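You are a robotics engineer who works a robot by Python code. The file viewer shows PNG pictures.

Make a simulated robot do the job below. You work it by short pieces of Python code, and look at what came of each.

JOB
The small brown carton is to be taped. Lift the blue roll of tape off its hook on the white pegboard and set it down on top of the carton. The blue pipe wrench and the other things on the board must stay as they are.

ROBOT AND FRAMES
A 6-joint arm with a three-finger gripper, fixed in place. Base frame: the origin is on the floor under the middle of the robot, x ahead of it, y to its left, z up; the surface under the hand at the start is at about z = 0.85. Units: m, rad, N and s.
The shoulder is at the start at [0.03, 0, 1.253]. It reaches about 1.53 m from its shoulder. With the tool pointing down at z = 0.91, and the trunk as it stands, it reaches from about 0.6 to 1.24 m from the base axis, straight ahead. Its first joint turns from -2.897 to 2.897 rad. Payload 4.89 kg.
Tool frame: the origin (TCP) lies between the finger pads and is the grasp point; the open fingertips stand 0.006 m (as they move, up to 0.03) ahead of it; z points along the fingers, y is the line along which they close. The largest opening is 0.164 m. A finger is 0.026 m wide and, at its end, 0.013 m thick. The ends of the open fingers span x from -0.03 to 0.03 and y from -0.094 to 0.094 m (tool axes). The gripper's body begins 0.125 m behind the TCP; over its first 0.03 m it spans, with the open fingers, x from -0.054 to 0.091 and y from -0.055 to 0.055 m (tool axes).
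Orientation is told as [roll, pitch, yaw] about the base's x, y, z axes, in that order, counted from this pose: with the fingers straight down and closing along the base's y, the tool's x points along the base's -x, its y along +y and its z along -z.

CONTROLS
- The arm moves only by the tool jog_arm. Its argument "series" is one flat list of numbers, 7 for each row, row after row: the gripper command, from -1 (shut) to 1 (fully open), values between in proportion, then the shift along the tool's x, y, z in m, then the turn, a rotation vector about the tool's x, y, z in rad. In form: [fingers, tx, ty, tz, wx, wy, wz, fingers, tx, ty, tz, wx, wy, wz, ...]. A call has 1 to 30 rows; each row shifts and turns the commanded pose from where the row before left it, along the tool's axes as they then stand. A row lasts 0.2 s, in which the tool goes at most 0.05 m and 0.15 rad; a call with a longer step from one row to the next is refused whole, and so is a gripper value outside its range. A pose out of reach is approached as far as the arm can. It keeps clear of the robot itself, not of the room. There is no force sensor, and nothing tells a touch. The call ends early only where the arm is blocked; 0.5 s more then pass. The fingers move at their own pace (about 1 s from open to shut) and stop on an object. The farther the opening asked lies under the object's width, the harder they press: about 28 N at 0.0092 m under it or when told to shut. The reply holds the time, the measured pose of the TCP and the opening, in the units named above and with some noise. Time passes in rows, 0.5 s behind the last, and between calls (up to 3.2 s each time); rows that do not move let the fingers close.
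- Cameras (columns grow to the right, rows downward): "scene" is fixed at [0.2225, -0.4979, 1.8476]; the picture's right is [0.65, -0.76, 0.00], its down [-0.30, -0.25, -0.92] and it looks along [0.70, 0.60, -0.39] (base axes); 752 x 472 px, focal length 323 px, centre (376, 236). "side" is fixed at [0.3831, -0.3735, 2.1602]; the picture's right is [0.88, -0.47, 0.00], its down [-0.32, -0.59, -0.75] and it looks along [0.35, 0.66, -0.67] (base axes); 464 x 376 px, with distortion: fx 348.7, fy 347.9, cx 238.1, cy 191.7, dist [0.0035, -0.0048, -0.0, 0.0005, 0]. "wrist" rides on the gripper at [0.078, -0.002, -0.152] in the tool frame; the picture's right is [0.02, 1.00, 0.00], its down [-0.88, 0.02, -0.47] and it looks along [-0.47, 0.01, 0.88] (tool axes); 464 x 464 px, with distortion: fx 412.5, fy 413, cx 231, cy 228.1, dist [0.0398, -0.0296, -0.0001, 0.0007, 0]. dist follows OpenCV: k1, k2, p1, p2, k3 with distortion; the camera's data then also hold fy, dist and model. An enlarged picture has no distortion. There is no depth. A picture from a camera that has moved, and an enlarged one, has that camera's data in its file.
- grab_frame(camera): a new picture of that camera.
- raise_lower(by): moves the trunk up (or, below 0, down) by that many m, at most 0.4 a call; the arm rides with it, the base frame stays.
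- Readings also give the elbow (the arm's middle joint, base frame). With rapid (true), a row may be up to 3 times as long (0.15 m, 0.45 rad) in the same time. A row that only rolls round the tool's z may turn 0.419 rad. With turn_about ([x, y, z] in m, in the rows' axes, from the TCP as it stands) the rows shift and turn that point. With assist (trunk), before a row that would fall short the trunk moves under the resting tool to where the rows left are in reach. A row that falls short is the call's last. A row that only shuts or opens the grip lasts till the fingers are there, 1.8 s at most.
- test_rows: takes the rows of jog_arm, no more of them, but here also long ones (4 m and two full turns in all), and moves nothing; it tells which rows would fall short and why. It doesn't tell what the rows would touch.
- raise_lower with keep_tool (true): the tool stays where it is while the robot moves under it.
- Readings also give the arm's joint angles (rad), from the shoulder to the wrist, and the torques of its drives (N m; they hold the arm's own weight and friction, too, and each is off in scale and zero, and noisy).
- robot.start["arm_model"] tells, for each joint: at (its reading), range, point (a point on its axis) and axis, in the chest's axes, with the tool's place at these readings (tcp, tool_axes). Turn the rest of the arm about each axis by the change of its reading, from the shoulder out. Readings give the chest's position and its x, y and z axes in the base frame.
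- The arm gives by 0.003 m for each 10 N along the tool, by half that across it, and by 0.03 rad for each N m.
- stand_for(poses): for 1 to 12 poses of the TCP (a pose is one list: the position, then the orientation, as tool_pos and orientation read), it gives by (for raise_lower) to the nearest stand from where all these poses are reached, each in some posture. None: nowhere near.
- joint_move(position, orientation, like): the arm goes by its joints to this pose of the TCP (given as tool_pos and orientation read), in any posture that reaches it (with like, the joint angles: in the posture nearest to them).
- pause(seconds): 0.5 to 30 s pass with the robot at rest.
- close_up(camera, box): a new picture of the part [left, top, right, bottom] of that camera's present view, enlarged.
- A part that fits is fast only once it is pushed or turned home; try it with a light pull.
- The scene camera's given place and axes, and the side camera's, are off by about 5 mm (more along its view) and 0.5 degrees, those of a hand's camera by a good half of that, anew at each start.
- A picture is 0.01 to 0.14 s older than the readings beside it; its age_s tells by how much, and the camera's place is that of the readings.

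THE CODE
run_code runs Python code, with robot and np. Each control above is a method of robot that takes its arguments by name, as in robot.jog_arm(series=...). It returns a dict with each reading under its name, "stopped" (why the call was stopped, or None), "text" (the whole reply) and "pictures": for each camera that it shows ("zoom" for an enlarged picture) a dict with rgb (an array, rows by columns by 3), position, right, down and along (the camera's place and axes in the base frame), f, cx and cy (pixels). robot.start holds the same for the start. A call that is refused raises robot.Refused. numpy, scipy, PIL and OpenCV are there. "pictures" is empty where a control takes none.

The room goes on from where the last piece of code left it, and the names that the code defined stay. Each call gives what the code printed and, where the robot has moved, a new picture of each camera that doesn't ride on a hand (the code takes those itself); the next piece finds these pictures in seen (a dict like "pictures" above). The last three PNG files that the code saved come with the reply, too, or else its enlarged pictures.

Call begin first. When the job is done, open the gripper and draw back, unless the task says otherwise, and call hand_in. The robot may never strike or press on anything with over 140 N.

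Request:
begin()

```text
The code runs in /workdir/runs/start0.
time_s: 0.0
tool_pos: [0.6095, 0.166, 1.8361]
orientation: [0.0, 0.0, 0.0]
width: 0.1639
joint angles: [-0.281, 0.061, 0.0, 1.016, 0.0, 1.571, 0.281]
joint torques: [-0.02, -29.34, -1.33, -24.4, 0.13, 0.19, 0.31]
elbow: [0.0638, 0.0112, 1.845]
trunk travel left (down, up): [-0.3, 0.09]
chest position: [-0.0006, -0.0005, 1.2532]
chest axes: [[1.0, 0.0, 0.0], [0.0, 1.0, 0.0], [0.0, 0.0, 1.0]]
at 0 s; pictures: scene, side
```

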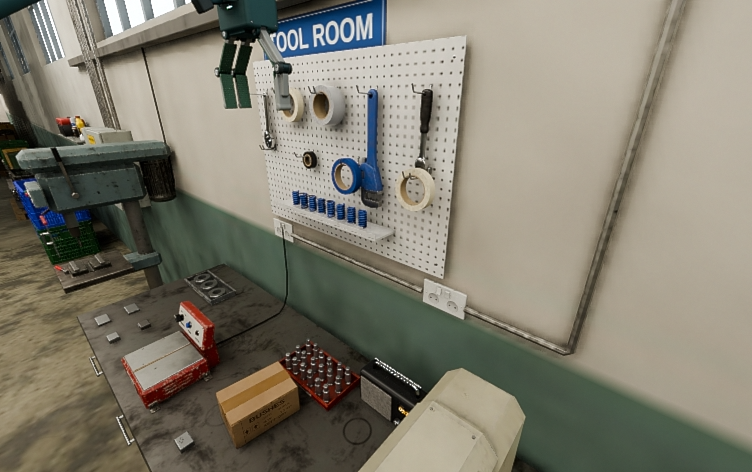

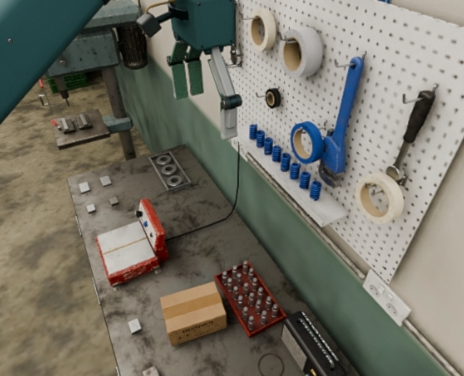

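```python
import numpy as np, json
from PIL import Image
print({k:v for k,v in robot.start.items() if k not in('pictures','text')})
print({c:{k:v for k,v in p.items() if k!='rgb'} for c,p in robot.start['pictures'].items()})
def save(p,name): Image.fromarray(np.asarray(p['rgb']).astype(np.uint8)).save(name)
a=robot.close_up(camera='scene',box=[300,130,420,230]); A1=a['pictures']['zoom']
b=robot.close_up(camera='side',box=[270,100,370,200]); B1=b['pictures']['zoom']
w=robot.grab_frame(camera='wrist'); W0=w['pictures']['wrist']
save(A1,'a.png');save(B1,'b.png');save(W0,'w.png')
for p in (A1,B1,W0): print({k:v for k,v in p.items() if k!='rgb'},p['rgb'].shape)
```

```text
{'stopped': None, 'time_s': 0.0, 'tool_pos': [0.6095, 0.166, 1.8361], 'orientation': [0.0, 0.0, 0.0], 'width': 0.1639, 'joint angles': [-0.281, 0.061, 0.0, 1.016, 0.0, 1.571, 0.281], 'joint torques': [-0.02, -29.34, -1.33, -24.4, 0.13, 0.19, 0.31], 'elbow': [0.0638, 0.0112, 1.845], 'trunk travel left (down, up)': [-0.3, 0.09], 'chest position': [-0.0006, -0.0005, 1.2532], 'chest axes': [[1.0, 0.0, 0.0], [0.0, 1.0, 0.0], [0.0, 0.0, 1.0]], 'arm_model': {'at': [-0.28135, 0.06144, 0.0, 1.01631, 0.0, 1.5708, 0.28135], 'range': [[-2.86234, 2.86234], [-0.90757, 1.46608], [0.0, 0.0], [0.48869, 2.9147], [-2.86234, 2.86234], [-2.00713, 2.00713], [-3.00197, 3.00197]], 'point': [[0.03, 0.0, -0.178], [0.03, 0.0, 0.0], [0.0405, 0.003, 0.1775], [0.065, 0.0101, 0.5917], [0.5119, 0.1393, 0.8798], [0.608, 0.167, 0.8798], [0.608, 0.167, 0.8148]], 'axis': [[0.0, 0.0, -1.0], [0.0, 0.0, 0.0], [0.0, 0.0, 0.0], [0.0, 0.0, 0.0], [0.9607, 0.2776, 0.0], [-0.2776, 0.9607, 0.0], [0.0, 0.0, -1.0]], 'slides': [False, False, False, False, False, False, False], 'tcp': [0.608, 0.167, 0.5828], 'tool_axes': [[-1.0, 0.0, 0.0], [0.0, 1.0, 0.0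], [0.0, 0.0, -1.0]]}}
{'scene': {'position': array([ 0.2225, -0.4979,  1.8476]), 'right': array([ 0.6501, -0.7598,  0.    ]), 'down': array([-0.2968, -0.2539, -0.9206]), 'along': array([ 0.6995,  0.5985, -0.3905]), 'f': 323.2, 'cx': 376.0, 'cy': 236.0, 'age_s': 0.021}, 'wrist': {'position': array([0.5289, 0.1667, 1.9875]), 'right': array([-2.240e-02,  9.998e-01,  5.000e-04]), 'down': array([0.8804, 0.0196, 0.474 ]), 'along': array([ 0.4738,  0.0111, -0.8806]), 'f': 412.5, 'cx': 231.0, 'cy': 228.1, 'fy': 413.0, 'dist': array([ 0.0398, -0.0296, -0.0001,  0.0007,  0.    ]), 'model': 'radial', 'age_s': 0.031}, 'side': {'position': array([ 0.3831, -0.3735,  2.1602]), 'right': array([ 0.88  , -0.4749,  0.    ]), 'down': array([-0.3161, -0.5857, -0.7463]), 'along': array([ 0.3544,  0.6568, -0.6656]), 'f': 348.7, 'cx': 238.1, 'cy': 191.7, 'fy': 347.9, 'dist': array([ 0.0035, -0.0048, -0.    ,  0.0005,  0.    ]), 'model': 'radial', 'age_s': 0.04}}
{'position': array([ 0.2225, -0.4979,  1.8476]), 'right': array([ 0.6501, -0.7598,  0.    ]), 'down': array([-0.2968, -0.2539, -0.9206]), 'along': array([ 0.6995,  0.5985, -0.3905]), 'f': 1525.6, 'cx': 451.5, 'cy': 500.3, 'age_s': 0.021} (472, 752, 3)
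{'position': array([ 0.3831, -0.3735,  2.1602]), 'right': array([ 0.88  , -0.4749,  0.    ]), 'down': array([-0.3161, -0.5857, -0.7463]), 'along': array([ 0.3544,  0.6568, -0.6656]), 'f': 1323.8, 'cx': -78.6, 'cy': 348.5, 'age_s': 0.04} (380, 464, 3)
{'position': array([0.5289, 0.1667, 1.9875]), 'right': array([-2.240e-02,  9.998e-01,  5.000e-04]), 'down': array([0.8804, 0.0196, 0.474 ]), 'along': array([ 0.4738,  0.0111, -0.8806]), 'f': 412.5, 'cx': 231.0, 'cy': 228.1, 'fy': 413.0, 'dist': array([ 0.0398, -0.0296, -0.0001,  0.0007,  0.    ]), 'model': 'radial', 'age_s': 0.031} (464, 464, 3)
at 0 s; pictures: a.png, b.png, w.png
```

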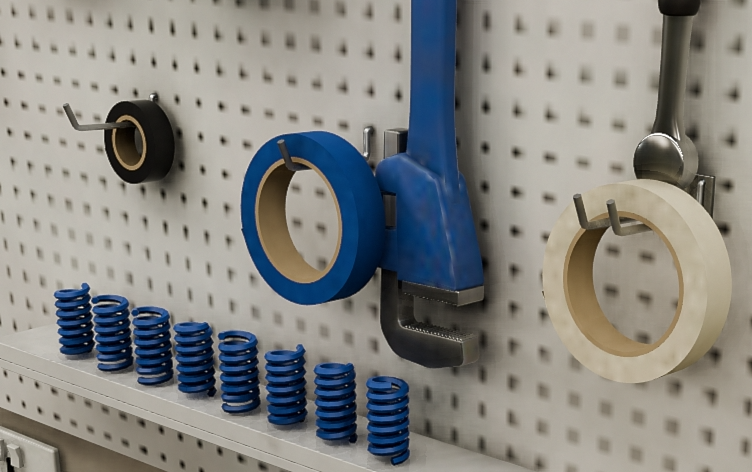

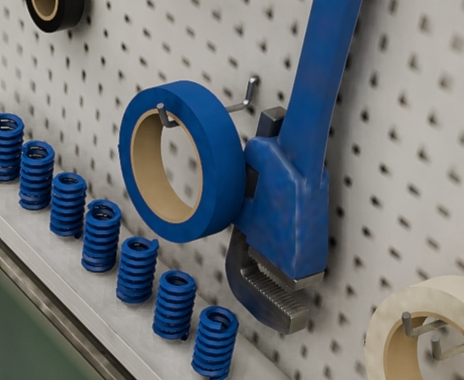

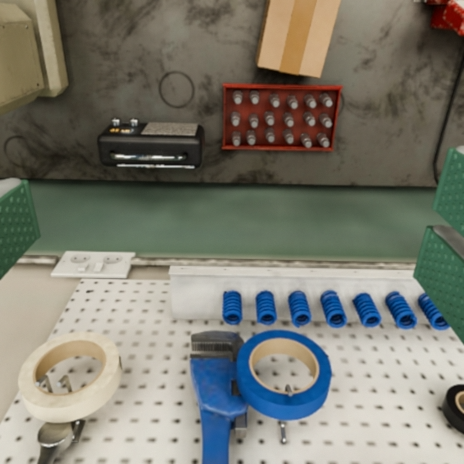

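```python
import cv2
from scipy.spatial.transform import Rotation as Rot
def ray(p,u,v):
    fy=p.get('fy',p['f'])
    if 'dist' in p:
        K=np.array([[p['f'],0,p['cx']],[0,fy,p['cy']],[0,0,1]])
        x,y=cv2.undistortPoints(np.array([[[u,v]]],float),K,np.array(p['dist'],float))[0,0]
    else: x,y=(u-p['cx'])/p['f'],(v-p['cy'])/fy
    d=np.array(p['along'])+x*np.array(p['right'])+y*np.array(p['down'])
    return np.array(p['position'],float),d/np.linalg.norm(d)
def tri(*obs):
    A=np.zeros((3,3));b=np.zeros(3);R=[ray(*o) for o in obs]
    for o,d in R:
        M=np.eye(3)-np.outer(d,d);A+=M;b+=M@o
    X=np.linalg.solve(A,b)
    return X.round(4),[round(float(np.linalg.norm(np.cross(X-o,d))),4) for o,d in R]
def proj(p,X):
    X=np.atleast_2d(X)-np.array(p['position'])
    z=X@np.array(p['along']);x=X@np.array(p['right'])/z;y=X@np.array(p['down'])/z
    if 'dist' in p:
        k1,k2,p1,p2,k3=p['dist'];r2=x*x+y*y;g=1+k1*r2+k2*r2**2+k3*r2**3
        x,y=x*g+2*p1*x*y+p2*(r2+2*x*x),y*g+p1*(r2+2*y*y)+2*p2*x*y
    return np.c_[p['cx']+p['f']*x,p['cy']+p.get('fy',p['f'])*y]
def plane(p,u,v,n,c):
    o,d=ray(p,u,v);n=np.array(n,float);return o+d*(c-o@n)/(d@n)
W1=robot.close_up(camera='wrist',box=[200,310,350,460])['pictures']['zoom'];save(W1,'w1.png')
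C1=robot.close_up(camera='scene',box=[200,345,320,465])['pictures']['zoom'];save(C1,'c1.png')
C2=robot.close_up(camera='side',box=[145,265,245,365])['pictures']['zoom'];save(C2,'c2.png')
print('tip',tri((A1,281,142),(B1,160,105),(W0,287,386)))
print('centre',tri((A1,298,222),(B1,166,166),(W0,284,366)))
print('hook top at board',tri((A1,368,128),(B1,254,79),(W0,283,443)))
```

```text
tip (array([0.8996, 0.2357, 1.6764]), [0.0077, 0.0077, 0.0085])
centre (array([0.9192, 0.2408, 1.6217]), [0.006, 0.0057, 0.0027])
hook top at board (array([0.9871, 0.2391, 1.6751]), [0.0058, 0.0058, 0.0022])
at 0 s; pictures: w1.png, c1.png, c2.png
```

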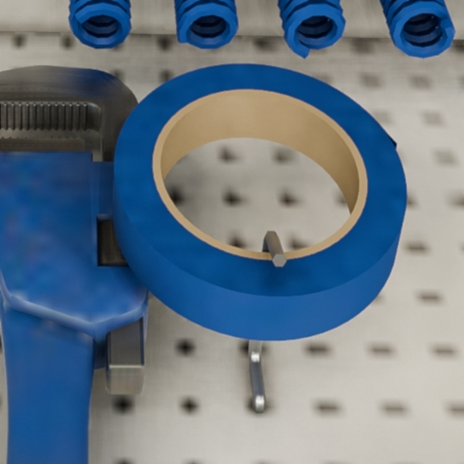

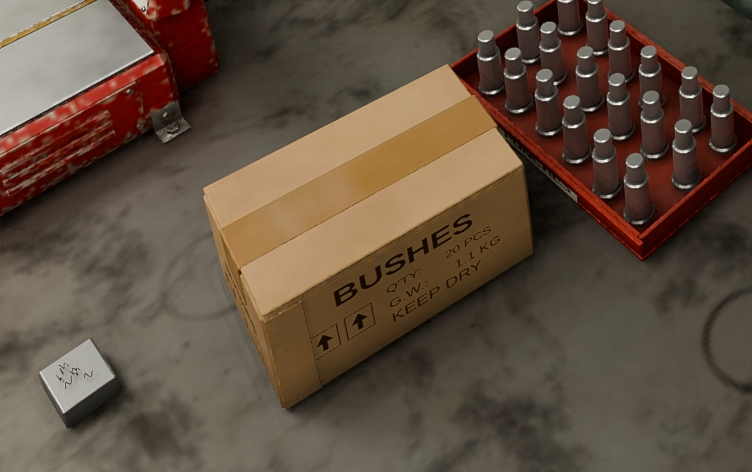

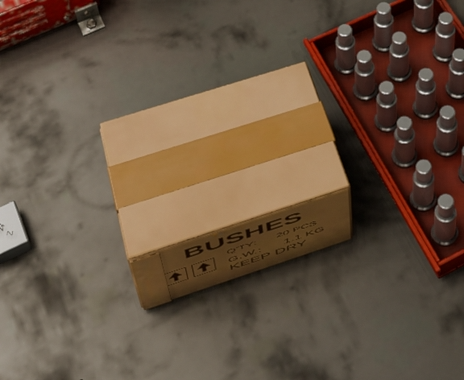

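```python
print(tri((C1,204,188),(C2,100,124)))
print(tri((C1,449,64),(C2,304,62),(W0,320,77)))
print(tri((C1,524,164),(C2,349,186),(W0,257,66)))
print(tri((C1,262,316),(C2,128,257)))
print('bottom',tri((C1,285,407),(C2,146,308)),tri((C1,535,252),(C2,352,238)))
print('tip',tri((A1,281,142),(B1,160,105),(W1,279,260)))
print('bend',tri((A1,291,167),(B1,167,125),(W1,271,236)))
print('hook board top',tri((A1,368,128),(B1,254,79),(W1,259,405)))
print('hook board bend',tri((B1,247,104),(W1,255,350)))
for u,v in [(113,170),(407,195),(255,64),(270,296),(153,165),(368,185),(255,89),(265,260)]:
    print((u,v),plane(W1,u,v,[1,0,0],0.919).round(4))
print(robot.start['text'])
```

```text
(array([0.4697, 0.4138, 0.9535]), [0.0039, 0.0039])
(array([0.681 , 0.3791, 0.9549]), [0.0079, 0.0036, 0.0061])
(array([0.6581, 0.2299, 0.9556]), [0.0057, 0.0035, 0.0045])
(array([0.4468, 0.271 , 0.9463]), [0.0034, 0.0034])
bottom (array([0.4481, 0.269 , 0.8424]), [0.0014, 0.0014]) (array([0.665 , 0.2377, 0.8362]), [0.0034, 0.0034])
tip (array([0.9053, 0.2401, 1.6759]), [0.0066, 0.006, 0.004])
bend (array([0.9133, 0.2399, 1.6583]), [0.0064, 0.0054, 0.0039])
hook board top (array([0.9875, 0.24  , 1.6742]), [0.0062, 0.0056, 0.0034])
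hook board bend (array([0.9768, 0.2398, 1.658 ]), [0.0033, 0.0033])
(113, 170) [0.919  0.1824 1.6167]
(407, 195) [0.919  0.2979 1.6272]
(255, 64) [0.919  0.2461 1.5539]
(270, 296) [0.919  0.2382 1.6749]
(153, 165) [0.919  0.1985 1.6137]
(368, 185) [0.919  0.2834 1.6224]
(255, 89) [0.919  0.2444 1.5696]
(265, 260) [0.919  0.2382 1.6592]
time_s: 0.0
tool_pos: [0.6095, 0.166, 1.8361]
orientation: [0.0, 0.0, 0.0]
width: 0.1639
joint angles: [-0.281, 0.061, 0.0, 1.016, 0.0, 1.571, 0.281]
joint torques: [-0.02, -29.34, -1.33, -24.4, 0.13, 0.19, 0.31]
elbow: [0.0638, 0.0112, 1.845]
trunk travel left (down, up): [-0.3, 0.09]
chest position: [-0.0006, -0.0005, 1.2532]
chest axes: [[1.0, 0.0, 0.0], [0.0, 1.0, 0.0], [0.0, 0.0, 1.0]]
at 0 s; pictures: none, as the robot has not moved
```

```python
R0=np.diag([-1.,1,-1])
def Rof(o): return Rot.from_euler('xyz',o).as_matrix()@R0
def oof(R): return Rot.from_matrix(R@R0.T).as_euler('xyz')
S={'r':robot.start}
def pose():
    r=S['r'];return np.array(r['tool_pos'],float),Rof(r['orientation'])
def rows_to(p0,Ra,p1,Rb,g,step=0.03,rs=0.1,nmin=1):
    rv=Rot.from_matrix(Ra.T@Rb).as_rotvec()
    n=max(nmin,int(np.ceil(np.linalg.norm(p1-p0)/step)),int(np.ceil(np.linalg.norm(rv)/rs)))
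    out=[];R=Ra.copy()
    for i in range(n):
        out.append([g,*(R.T@((p1-p0)/n)),*(rv/n)]);R=R@Rot.from_rotvec(rv/n).as_matrix()
    return out
def flat(rows): return [float(x) for r in rows for x in r]
def show(r): print({k:r.get(k) for k in('stopped','time_s','tool_pos','orientation','width','joint angles','joint torques','elbow')})
def jog(rows,**k):
    for i in range(0,len(rows),30):
        r=robot.jog_arm(series=flat(rows[i:i+30]),**k);S['r']=r
        if r['stopped']: print('STOPPED',r['text']);break
    show(r);return r
def goto(p1,Rb,g,**k):
    p0,Ra=pose();return jog(rows_to(p0,Ra,np.array(p1,float),Rb,g,**k))
RH=Rof([0,-np.pi/2,0]);print(RH.round(2))
p0,Ra=pose()
way=[(np.array([0.76,0.24,1.62]),RH),(np.array([0.93,0.24,1.62]),RH),(np.array([0.8,0.24,1.65]),RH),(np.array([0.6,0.32,1.2]),R0),(np.array([0.565,0.323,0.97]),R0)]
rows=[]
for p,R in way:
    rows+=rows_to(p0,Ra,p,R,1,step=0.1,rs=0.3);p0,Ra=p,R
print(len(rows));print(robot.test_rows(series=flat(rows))['text'])
print(robot.stand_for(poses=[[0.93,0.24,1.62,0,-np.pi/2,0],[0.565,0.323,0.97,0,0,0]])['text'])
```

```text
[[-0.  0.  1.]
 [ 0.  1.  0.]
 [-1.  0. -0.]]
19
every row is in reach
by: 0.0
at 0 s; pictures: scene, side
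```

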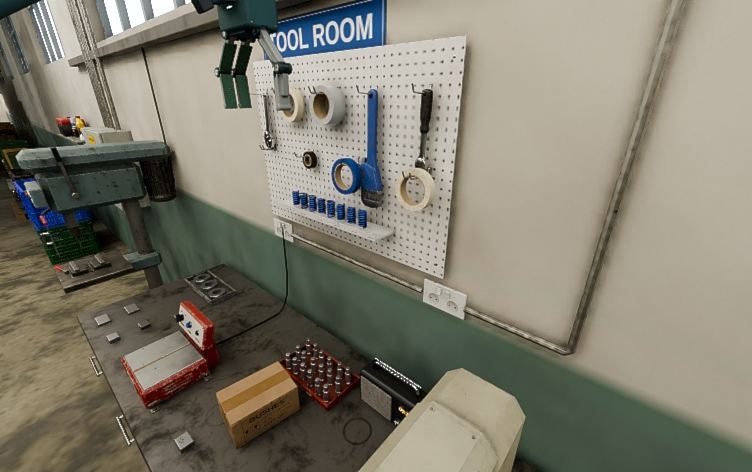

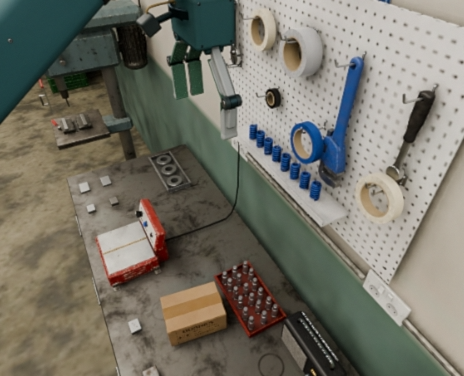

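```python
F0=robot.close_up(camera='scene',box=[200,30,320,130])['pictures']['zoom']
G0=robot.close_up(camera='side',box=[160,40,270,150])['pictures']['zoom']
def gcmd(w): return 2*w/0.164-1
jog([[gcmd(0.115),0,0,0,0,0,0]])
F1=robot.close_up(camera='scene',box=[200,30,320,130])['pictures']['zoom']
G1=robot.close_up(camera='side',box=[160,40,270,150])['pictures']['zoom']
save(F0,'f0.png');save(F1,'f1.png')
Image.fromarray(np.hstack([G0['rgb'],G1['rgb']]).astype(np.uint8)).save('g.png')
print(G0['rgb'].shape)
```

```text
{'stopped': None, 'time_s': 1.4, 'tool_pos': [0.6099, 0.1658, 1.8362], 'orientation': [0.0, 0.0, 0.0], 'width': 0.1148, 'joint angles': [-0.281, 0.061, 0.0, 1.016, 0.0, 1.571, 0.281], 'joint torques': [0.32, -29.6, -1.54, -24.27, 0.31, 0.08, 0.43], 'elbow': [0.0638, 0.0112, 1.845]}
(380, 464, 3)
at 1 s; pictures: scene, side, f0.png, f1.png, g.png
```

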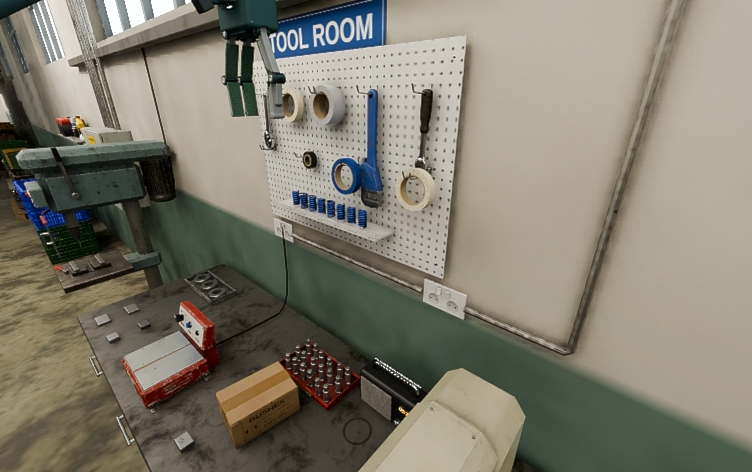

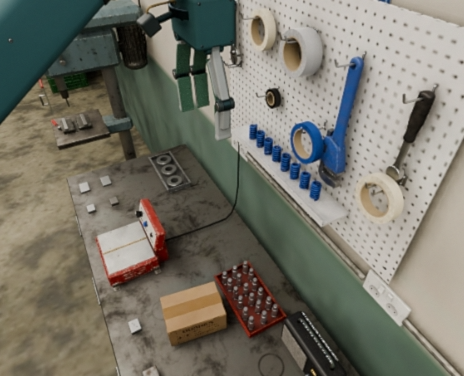

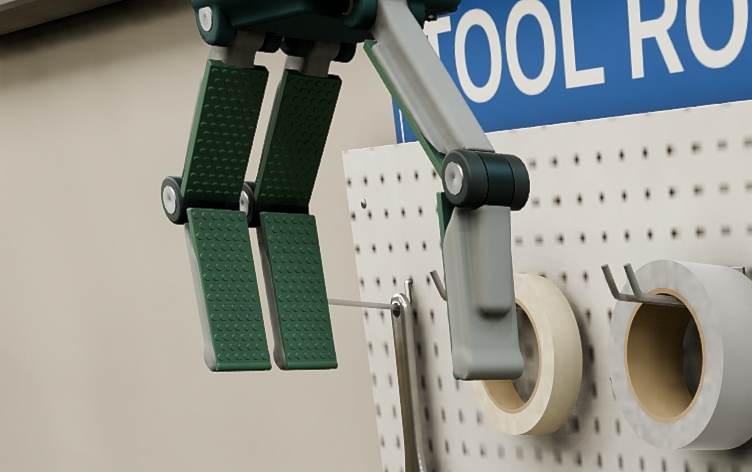

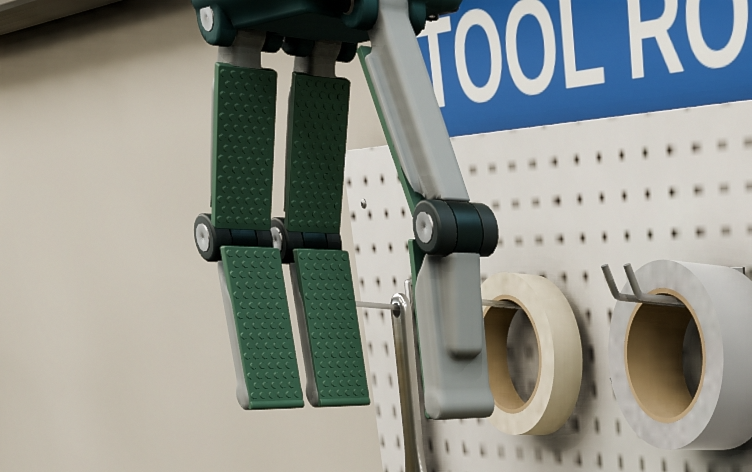

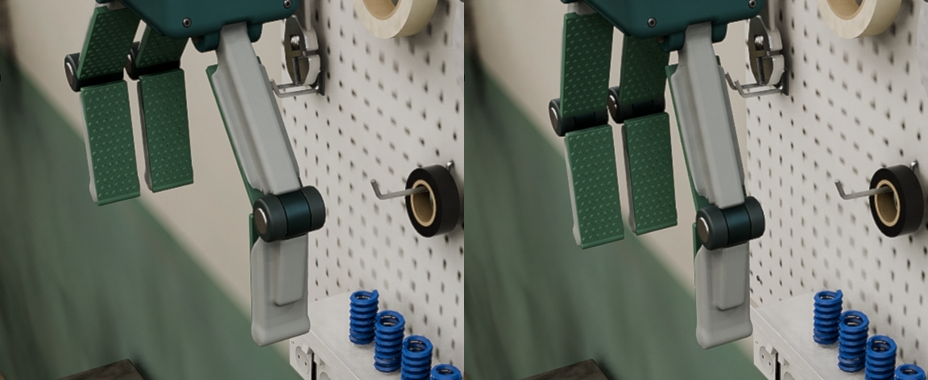

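```python
print('open',tri((F0,216,371),(G0,98,205)),tri((F0,337,368),(G0,194,183)))
print('0.115',tri((F1,250,409),(G1,582-464,248)),tri((F1,369,404),(G1,678-464,226)))
goto([0.72,0.24,1.62],RH,1)
W2=robot.grab_frame(camera='wrist')['pictures']['wrist'];save(W2,'w2.png')
print({k:v for k,v in W2.items() if k!='rgb'})
```

```text
open (array([0.5861, 0.2556, 1.8294]), [0.0053, 0.0053]) (array([0.6473, 0.2548, 1.8295]), [0.0053, 0.0053])
0.115 (array([0.5869, 0.2305, 1.8134]), [0.0053, 0.0053]) (array([0.647 , 0.2286, 1.8133]), [0.0049, 0.0049])
{'stopped': None, 'time_s': 5.0, 'tool_pos': [0.7172, 0.2388, 1.6191], 'orientation': [-2.919, -1.563, 2.922], 'width': 0.1639, 'joint angles': [-0.55, -0.251, 0.0, 1.963, -1.583, 0.548, 1.58], 'joint torques': [-0.15, -17.75, -0.39, -28.61, -2.03, 0.2, 0.93], 'elbow': [-0.0955, -0.0768, 1.8247]}
{'position': array([0.5654, 0.239 , 1.5414]), 'right': array([-0.0033,  0.9997, -0.0239]), 'down': array([-0.4788,  0.0194,  0.8777]), 'along': array([0.8779, 0.0143, 0.4785]), 'f': 412.5, 'cx': 231.0, 'cy': 228.1, 'fy': 413.0, 'dist': array([ 0.0398, -0.0296, -0.0001,  0.0007,  0.    ]), 'model': 'radial', 'age_s': 0.048}
at 5 s; pictures: scene, side, w2.png
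```

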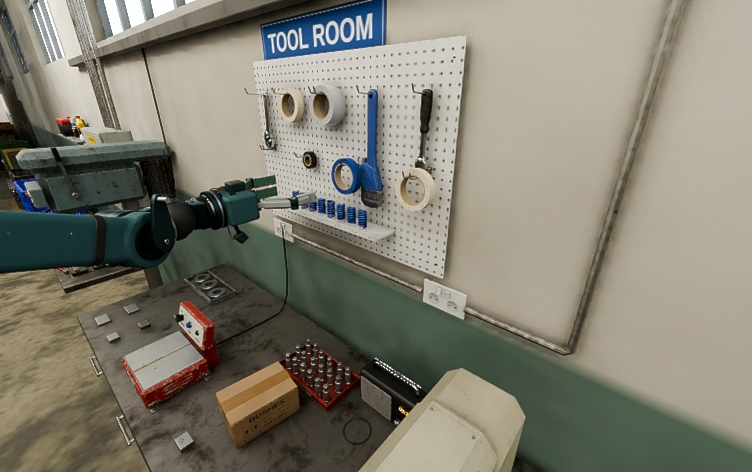

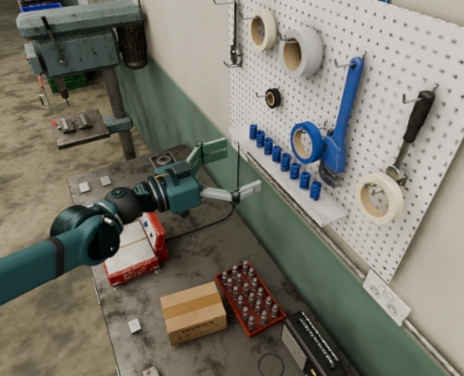

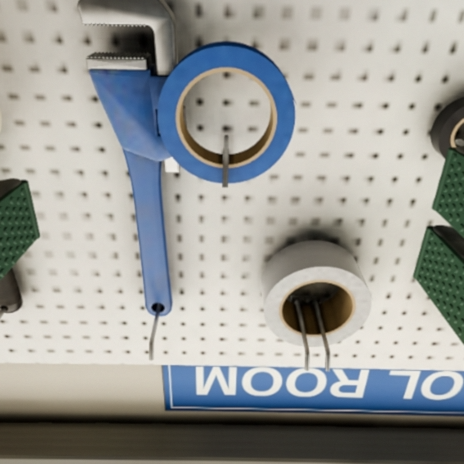

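```python
W3=robot.close_up(camera='wrist',box=[140,30,310,200])['pictures']['zoom'];save(W3,'w3.png')
W4=robot.close_up(camera='wrist',box=[60,0,240,180])['pictures']['zoom'];save(W4,'w4.png')
A2=robot.close_up(camera='scene',box=[320,148,400,212])['pictures']['zoom'];save(A2,'a2.png')
```

```text
at 5 s; pictures: w3.png, w4.png, a2.png
```

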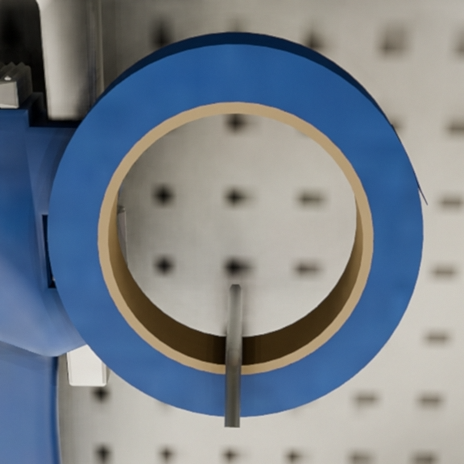

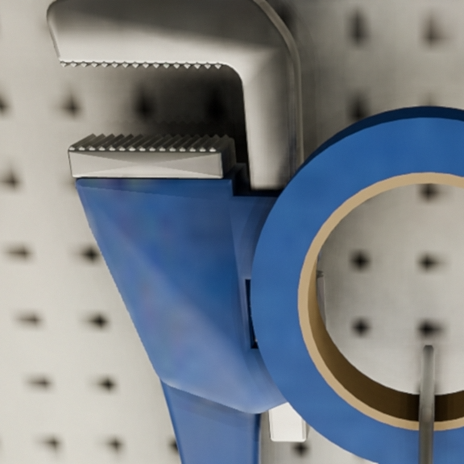

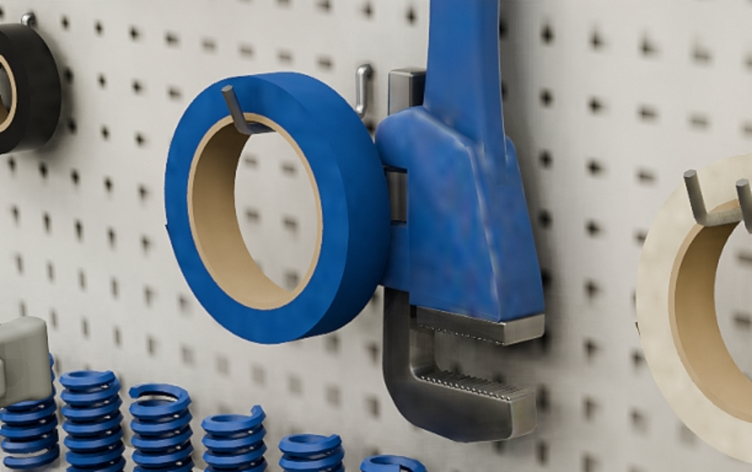

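```python
from scipy.optimize import least_squares
def blue(p):
    im=np.asarray(p['rgb']).astype(float);return (im[...,2]-im[...,0])
def inner_edge(p,c,rmax=220,skip=None):
    B=blue(p);pts=[]
    from scipy.ndimage import map_coordinates
    for a in np.arange(0,360,6):
        if skip and skip[0]<a<skip[1]: continue
        t=np.arange(40,rmax,0.25);u=c[0]+t*np.cos(np.radians(a));v=c[1]+t*np.sin(np.radians(a))
        b=map_coordinates(B,[v,u],order=1);i=np.argmax(b>25)
        if i>0: pts.append((u[i],v[i]))
    return np.array(pts)
e1=inner_edge(W1,(260,175),skip=(65,100));e3=inner_edge(W3,(236,236),skip=(80,102))
def res(q,sets):
    c=q[:3];n=np.array([1,q[3],q[4]]);n/=np.linalg.norm(n);out=[]
    for p,pts in sets:
        for u,v in pts: out.append(np.linalg.norm(plane(p,u,v,n,n@c)-c)-q[5])
    return np.array(out)
f=least_squares(res,[0.92,0.24,1.617,0,0,0.043],args=([(W1,e1),(W3,e3)],),loss='soft_l1',f_scale=0.001);print(f.x.round(4),np.std(f.fun))
c=f.x[:3];n=np.array([1,f.x[3],f.x[4]]);n/=np.linalg.norm(n)
for u,v in [(48,232),(423,232),(236,43),(245,416),(110,236),(361,236)]:
    X=plane(W3,u,v,n,n@c);print(X.round(4),np.linalg.norm(X-c).round(4))
print('tip',tri((W1,279,260),(W3,232,424)),'bend',tri((W1,271,236),(W3,233,365)))
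print('hook at board',tri((W1,255,350),(W3,236,288)))
print('wrench jaw corner',tri((W1,92,152),(W4,223,178)))
print('wrench head corner',tri((W1,100,335),(W4,256,413)))
print('wrench shank top',tri((W1,142,368),(W4,305,441)),tri((W1,107,366),(W4,273,441)))
# width: back edge of the top in W1
top=c+np.array([0,0,0.058])
for d in (0,0.02,0.025,0.03,0.035): print(d,proj(W1,top+n*d).round(1),proj(W3,c-[0,0,0.058]+n*d).round(1))
```

```text
[ 9.0590e-01  2.3830e-01  1.6269e+00  9.0000e-04 -4.8900e-02  4.1500e-02] 0.00011359343069796089
[0.9058 0.1821 1.6238] 0.0563
[0.9056 0.2943 1.6211] 0.0563
[0.9032 0.2374 1.5703] 0.0567
[0.9087 0.2424 1.6828] 0.0561
[0.9059 0.2006 1.6245] 0.0378
[0.9057 0.2758 1.6228] 0.0377
tip (array([0.8945, 0.2384, 1.6798]), [0.0002, 0.0002]) bend (array([0.902 , 0.2383, 1.663 ]), [0.0002, 0.0002])
hook at board (array([0.9709, 0.2387, 1.6583]), [0.0001, 0.0001])
wrench jaw corner (array([0.9331, 0.1726, 1.593 ]), [0.0017, 0.0017])
wrench head corner (array([0.9408, 0.1766, 1.6752]), [0.001, 0.001])
wrench shank top (array([0.9436, 0.1928, 1.6866]), [0.0, 0.0]) (array([0.9429, 0.1805, 1.6866]), [0.0004, 0.0004])
0 [[277.2 295. ]] [[239.4  36.7]]
0.02 [[271.8 330.8]] [[239.8  27.1]]
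0.025 [[270.6 339.5]] [[239.9  24.8]]
0.03 [[269.3 348. ]] [[240.   22.6]]
0.035 [[268.  356.5]] [[240.1  20.4]]
at 5 s; pictures: none, as the robot has not moved
```

```python
c0=c.copy();n0=n.copy()
RG=Rof([0,-np.pi/2+0.047,0]);print(RG[:,2])
PG=c0+np.array([0,0.047,0])+RG[:,2]*(0.021-0.0295);print(PG)
gO=gcmd(0.048)
jog([[gO,0,0,0,0,0,0]])
goto(PG-RG[:,2]*0.05,RG,gO,step=0.02)
goto(PG-RG[:,2]*0.05,RG,gO)
W5=robot.grab_frame(camera='wrist')['pictures']['wrist'];save(W5,'w5.png')
A3=robot.close_up(camera='scene',box=[290,140,400,215])['pictures']['zoom'];save(A3,'a3.png')
B3=robot.close_up(camera='side',box=[250,100,350,190])['pictures']['zoom'];save(B3,'b3.png')
print(pose())
```

```text
[ 0.9988957  0.        -0.0469827]
[0.89744938 0.28530511 1.62734387]
{'stopped': None, 'time_s': 6.2, 'tool_pos': [0.7175, 0.2387, 1.6195], 'orientation': [2.167, -1.567, -2.164], 'width': 0.0482, 'joint angles': [-0.55, -0.253, 0.0, 1.96, -1.574, 0.548, 1.576], 'joint torques': [-0.63, -17.82, -0.52, -28.3, -1.56, 0.26, 0.34], 'elbow': [-0.0955, -0.0768, 1.8247]}
{'stopped': None, 'time_s': 8.2, 'tool_pos': [0.8474, 0.2866, 1.6296], 'orientation': [-0.087, -1.52, 0.083], 'width': 0.0482, 'joint angles': [-0.506, -0.023, 0.0, 1.946, -1.468, 0.515, 1.477], 'joint torques': [-0.67, -31.16, -0.49, -28.71, -1.36, 0.05, 0.49], 'elbow': [0.0191, -0.0078, 1.8461]}
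{'stopped': None, 'time_s': 8.9, 'tool_pos': [0.8481, 0.2842, 1.6309], 'orientation': [-0.006, -1.524, 0.01], 'width': 0.0482, 'joint angles': [-0.499, -0.024, 0.0, 1.95, -1.477, 0.497, 1.487], 'joint torques': [-1.56, -28.94, -0.8, -28.85, -1.51, -0.17, 0.54], 'elbow': [0.0156, -0.0039, 1.847]}
(array([0.8481, 0.2842, 1.6309]), array([[-4.67769099e-02, -4.00655746e-03,  9.98897326e-01],
       [-4.67784692e-04,  9.99991934e-01,  3.98904223e-03],
       [-9.98905252e-01, -2.80673809e-04, -4.67784068e-02]]))
at 9 s; pictures: scene, side, w5.png, a3.png, b3.png
```

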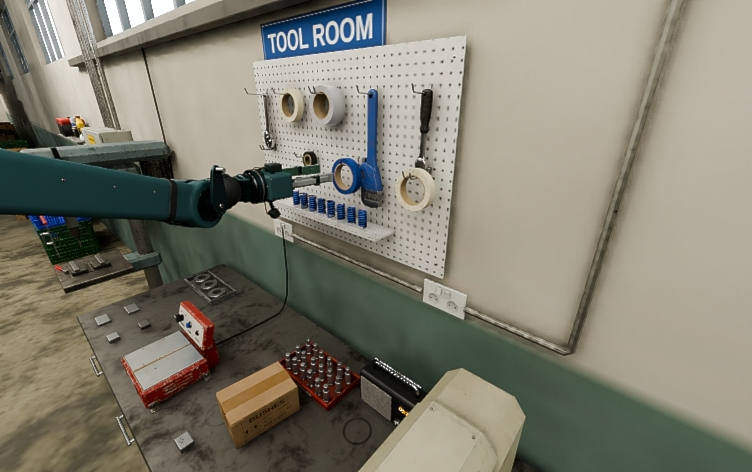

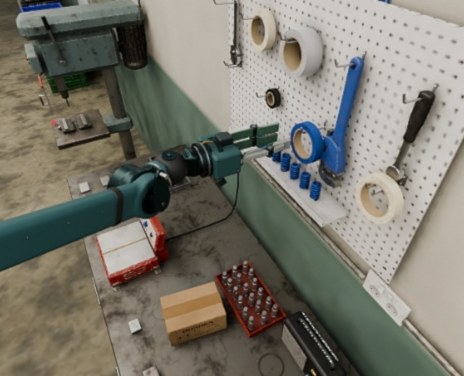

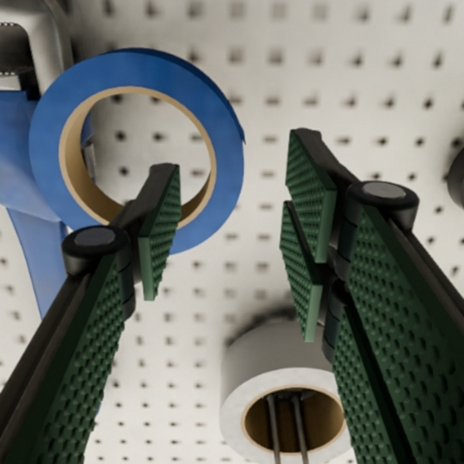

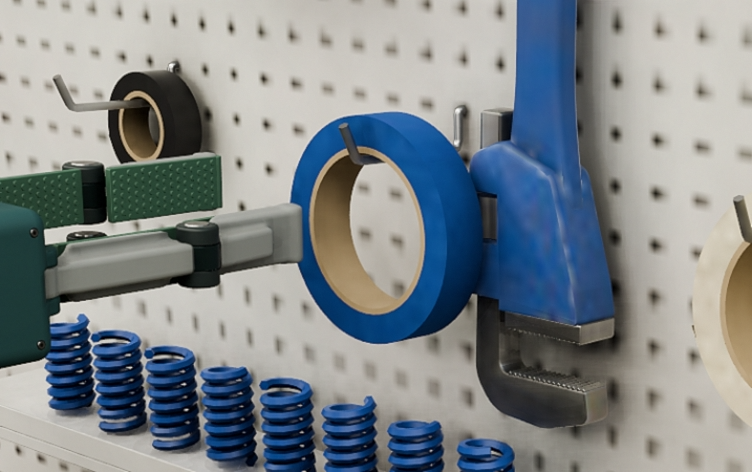

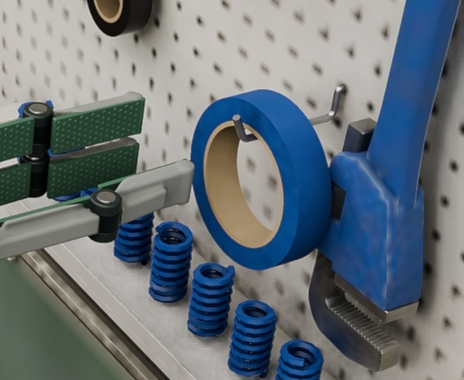

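```python
def circ(c,n,r,N=72):
    a=np.cross(n,[0,1,0.]);a/=np.linalg.norm(a);b=np.cross(n,a);t=np.linspace(0,2*np.pi,N)
    return c+r*(np.outer(np.cos(t),a)+np.outer(np.sin(t),b))
def overlay(p,sets,name,s=2):
    im=cv2.resize(np.asarray(p['rgb']).astype(np.uint8),None,fx=s,fy=s,interpolation=cv2.INTER_CUBIC)
    for X,col in sets:
        for u,v in proj(p,X): cv2.circle(im,(int(round((u+.5)*s)),int(round((v+.5)*s))),2,col,-1)
    Image.fromarray(im).save(name)
p,R=pose()
tips=np.array([[0.013,-0.024,0.03],[0.013,-0.037,0.03],[0.03,0.024,0.03],[0.03,0.037,0.03],[0.004,0.024,0.03],[-0.004,0.024,0.03],[-0.03,0.024,0.03]])
overlay(W5,[(circ(c0,n0,0.0563),(255,0,0)),(circ(c0,n0,0.0415),(255,0,0)),(p+tips@R.T,(255,255,0))],'o.png')
print('thumb tip corner',tri((A3,301,206),(B3,193,161)),'finger tip corner',tri((A3,221,157),(B3,143,98)))
print('hook tip',tri((A3,343,125),(B3,236,117)))
print(p+R@[-0.013,-0.037,0.03],p+R@[-0.03,0.024,0.03])
```

```text
thumb tip corner (array([0.8969, 0.264 , 1.6358]), [0.0063, 0.0063]) finger tip corner (array([0.894 , 0.3199, 1.6538]), [0.0067, 0.0067])
hook tip (array([0.9095, 0.2436, 1.6761]), [0.0056, 0.0056])
[0.87882326 0.24732605 1.6424928 ] [0.87937407 0.30833351 1.65945707]
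at 9 s; pictures: o.png
```

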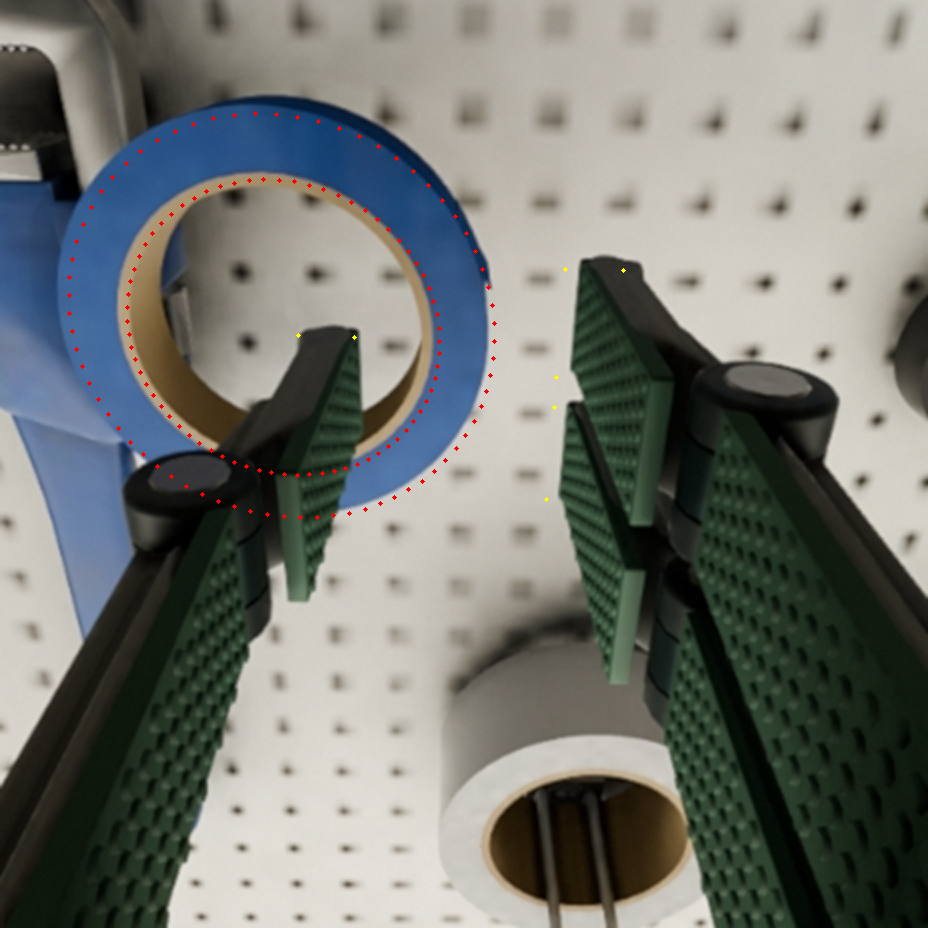

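```python
PG=np.array([0.8975,0.2805,1.6275])
goto(PG-RG[:,2]*0.04,RG,gO,step=0.01)
goto(PG,RG,gO,step=0.008)
W6=robot.grab_frame(camera='wrist')['pictures']['wrist'];save(W6,'w6.png')
A4=robot.close_up(camera='scene',box=[290,140,400,215])['pictures']['zoom'];save(A4,'a4.png')
B4=robot.close_up(camera='side',box=[265,100,355,180])['pictures']['zoom'];save(B4,'b4.png')
print(pose())
```

```text
{'stopped': None, 'time_s': 9.8, 'tool_pos': [0.8583, 0.2821, 1.6282], 'orientation': [-0.009, -1.525, 0.013], 'width': 0.0482, 'joint angles': [-0.489, -0.012, 0.0, 1.953, -1.473, 0.489, 1.484], 'joint torques': [0.44, -29.4, -0.6, -29.48, -1.21, -0.05, 0.4], 'elbow': [0.0228, -0.0049, 1.8443]}
{'stopped': None, 'time_s': 11.3, 'tool_pos': [0.8961, 0.2795, 1.6266], 'orientation': [-0.011, -1.525, 0.004], 'width': 0.0484, 'joint angles': [-0.461, 0.049, 0.0, 1.955, -1.47, 0.469, 1.48], 'joint torques': [-0.65, -33.95, -1.1, -28.48, -1.07, 0.1, 0.32], 'elbow': [0.0567, 0.0104, 1.8482]}
(array([0.8961, 0.2795, 1.6266]), array([[-4.57799541e-02,  6.98841000e-03,  9.98927103e-01],
       [-1.83120793e-04,  9.99975454e-01, -7.00413644e-03],
       [-9.98951531e-01, -5.03573368e-04, -4.57775507e-02]]))
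at 11 s; pictures: scene, side, w6.png, a4.png, b4.png
```

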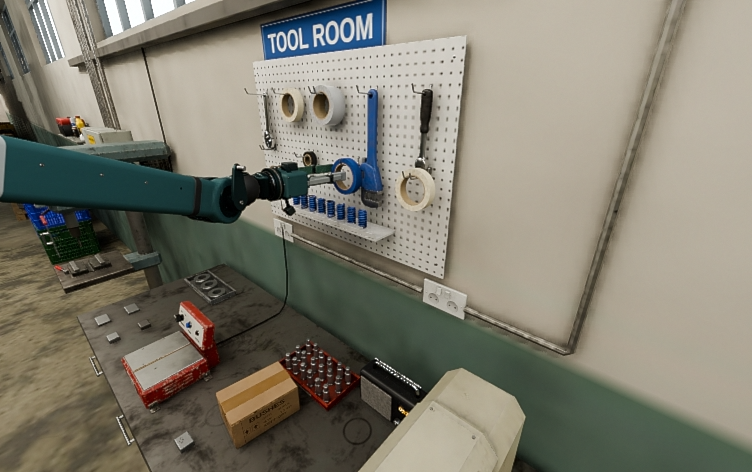

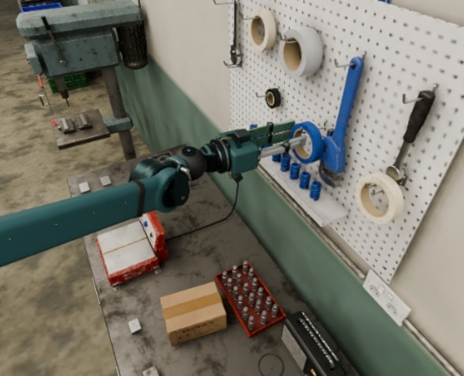

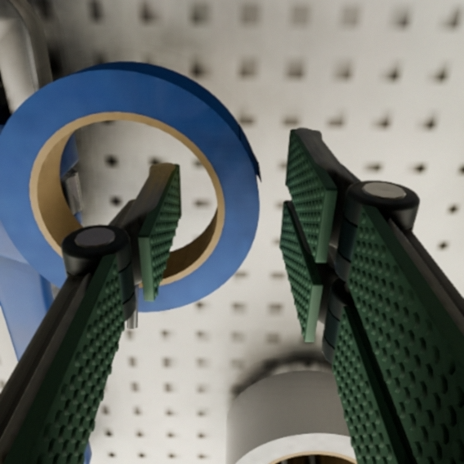

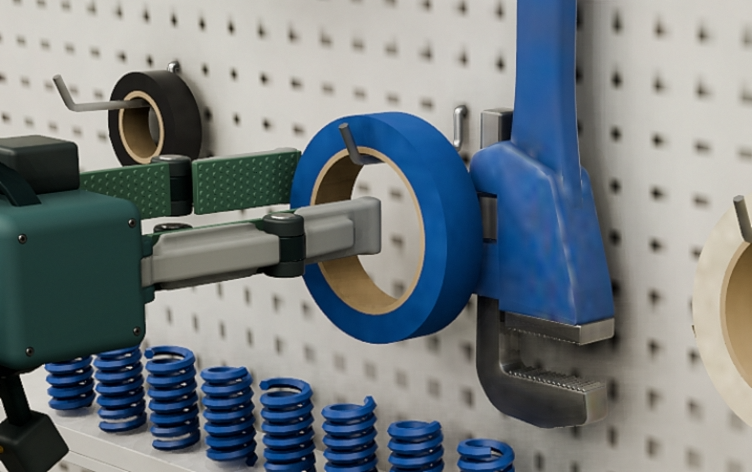

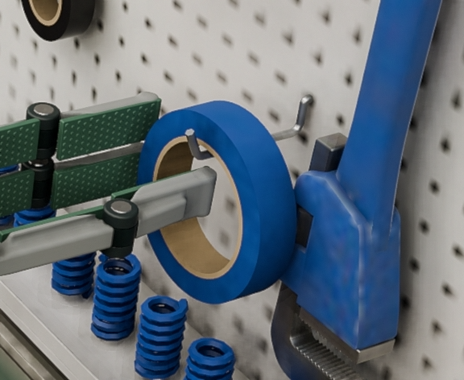

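```python
rows=[[gO,-0.0005,0.0015,0.001,0,0,0],[gO,0,0,0,0,0,0]]+[[gcmd(w),0,0,0,0,0,0] for w in (0.034,0.024,0.016,0.006)]
jog(rows)
W7=robot.grab_frame(camera='wrist')['pictures']['wrist'];save(W7,'w7.png')
A5=robot.close_up(camera='scene',box=[290,140,400,215])['pictures']['zoom'];save(A5,'a5.png')
B5=robot.close_up(camera='side',box=[265,100,355,180])['pictures']['zoom'];save(B5,'b5.png')
print(pose())
```

```text
{'stopped': None, 'time_s': 13.6, 'tool_pos': [0.8977, 0.2812, 1.6277], 'orientation': [-0.003, -1.525, -0.005], 'width': 0.0175, 'joint angles': [-0.461, 0.049, 0.0, 1.953, -1.468, 0.469, 1.48], 'joint torques': [-0.75, -33.12, -1.13, -29.01, -1.19, 0.0, 0.46], 'elbow': [0.0567, 0.0104, 1.8482]}
(array([0.8977, 0.2812, 1.6277]), array([[-4.57797481e-02,  7.99676931e-03,  9.98919549e-01],
       [ 2.28900648e-04,  9.99968016e-01, -7.99467237e-03],
       [-9.98951531e-01, -1.37340755e-04, -4.57801143e-02]]))
at 14 s; pictures: scene, side, w7.png, a5.png, b5.png
```

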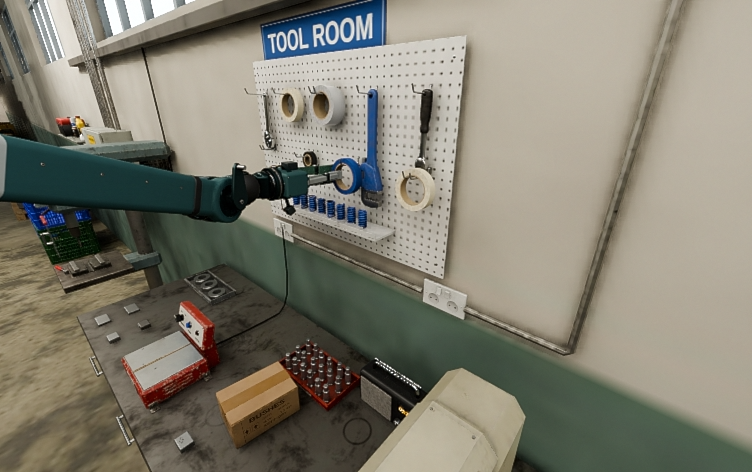

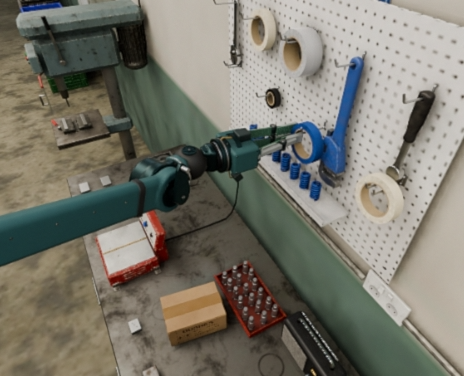

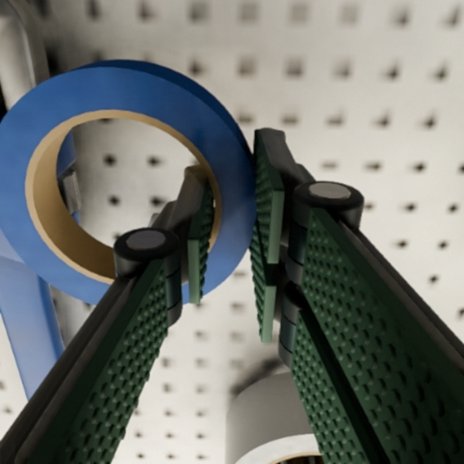

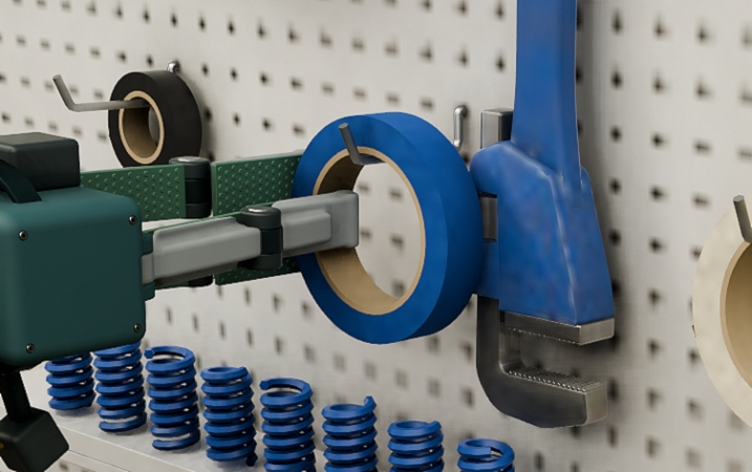

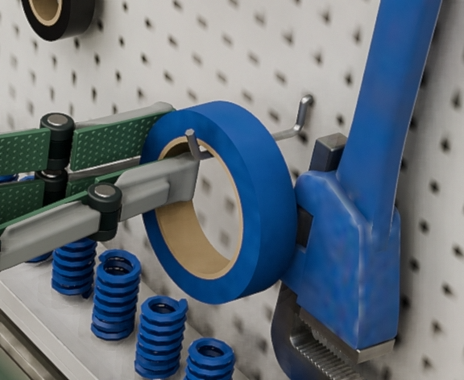

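```python
gC=gcmd(0.006)
p,R=pose();Pgrasp,Rgrasp=p.copy(),R.copy()
rows=rows_to(p,R,p+[-0.001,0,0.008],R,gC,step=0.004)+rows_to(p,R,p+[-0.005,0,0.033],R,gC,step=0.007)
jog(rows)
W8=robot.grab_frame(camera='wrist')['pictures']['wrist'];save(W8,'w8.png')
A6=robot.close_up(camera='scene',box=[290,130,400,205])['pictures']['zoom'];save(A6,'a6.png')
B6=robot.close_up(camera='side',box=[265,90,355,170])['pictures']['zoom'];save(B6,'b6.png')
```

```text
{'stopped': None, 'time_s': 15.8, 'tool_pos': [0.8903, 0.2813, 1.668], 'orientation': [0.023, -1.526, -0.032], 'width': 0.0175, 'joint angles': [-0.464, 0.016, 0.0, 1.874, -1.47, 0.475, 1.482], 'joint torques': [-1.25, -32.66, -0.82, -30.21, -1.51, -0.03, 0.38], 'elbow': [0.0403, 0.0044, 1.8463]}
at 16 s; pictures: scene, side, w8.png, a6.png, b6.png
```

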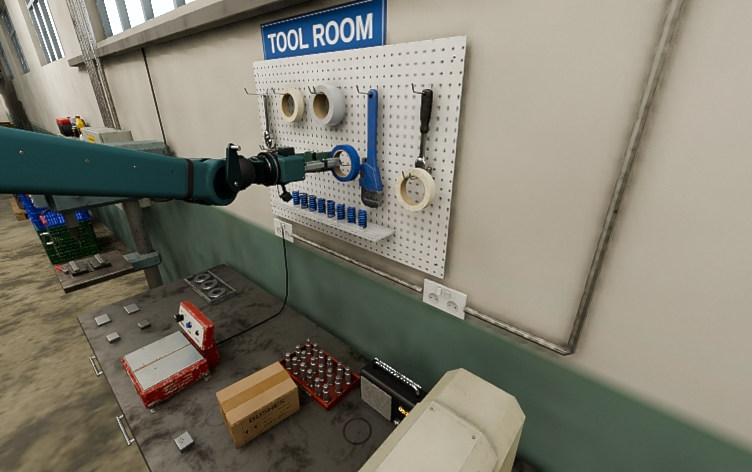

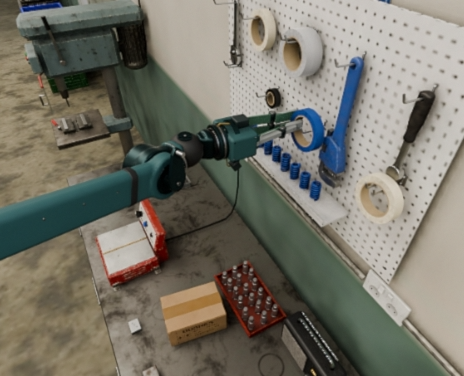

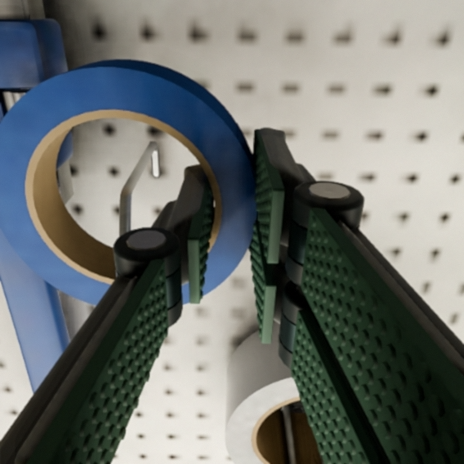

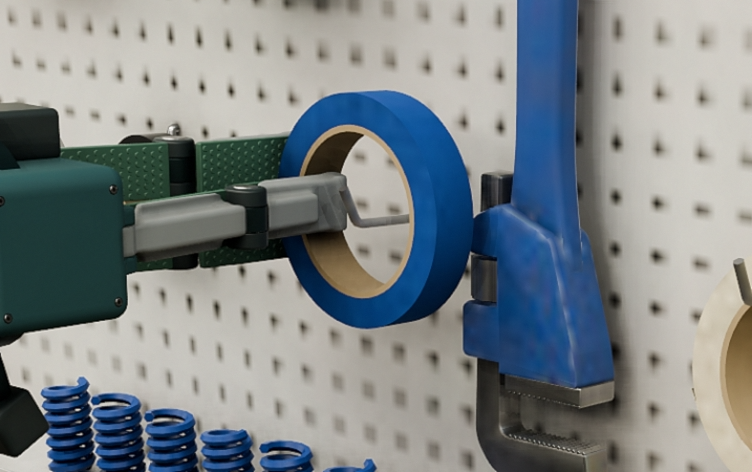

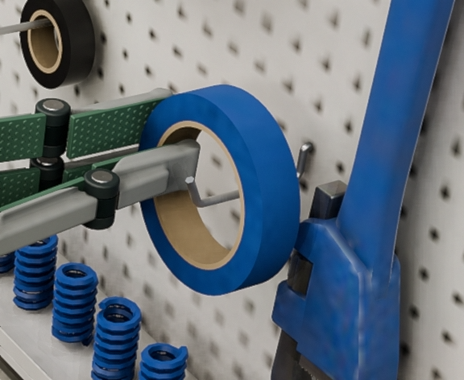

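```python
p,R=pose()
rows=rows_to(p,R,p+[-0.05,0,0],R,gC,step=0.01)+rows_to(p,R,p+[-0.09,0,0],R,gC,step=0.018)
jog(rows)
W9=robot.grab_frame(camera='wrist')['pictures']['wrist'];save(W9,'w9.png')
A7=robot.close_up(camera='scene',box=[260,130,400,220])['pictures']['zoom'];save(A7,'a7.png')
p,R=pose()
# test the way to the carton
cen=np.array([0.557,0.320,0.953])
for yaw in (0,0.5):
    Rd=Rof([0,0,yaw]);Pd=cen+Rd@np.array([0,0.047,0])+[0,0,0.035]
    rows=rows_to(p,R,Pd+[0.05,0,0.25],Rd,gC,step=0.06,rs=0.2)+rows_to(Pd+[0.05,0,0.25],Rd,Pd,Rd,gC,step=0.05)
    print(yaw,Pd,len(rows),robot.test_rows(series=flat(rows))['text'])
```

```text
{'stopped': None, 'time_s': 18.5, 'tool_pos': [0.7499, 0.2818, 1.6683], 'orientation': [0.033, -1.524, -0.042], 'width': 0.0175, 'joint angles': [-0.592, -0.197, 0.0, 1.854, -1.489, 0.6, 1.504], 'joint torques': [-0.2, -23.49, -0.93, -29.55, -1.73, -0.06, 0.36], 'elbow': [-0.0648, -0.0656, 1.8354]}
0 [0.557 0.367 0.988] 14 every row is in reach
0.5 [0.534467   0.36124638 0.988     ] 14 every row is in reach
at 18 s; pictures: scene, side, w9.png, a7.png
```

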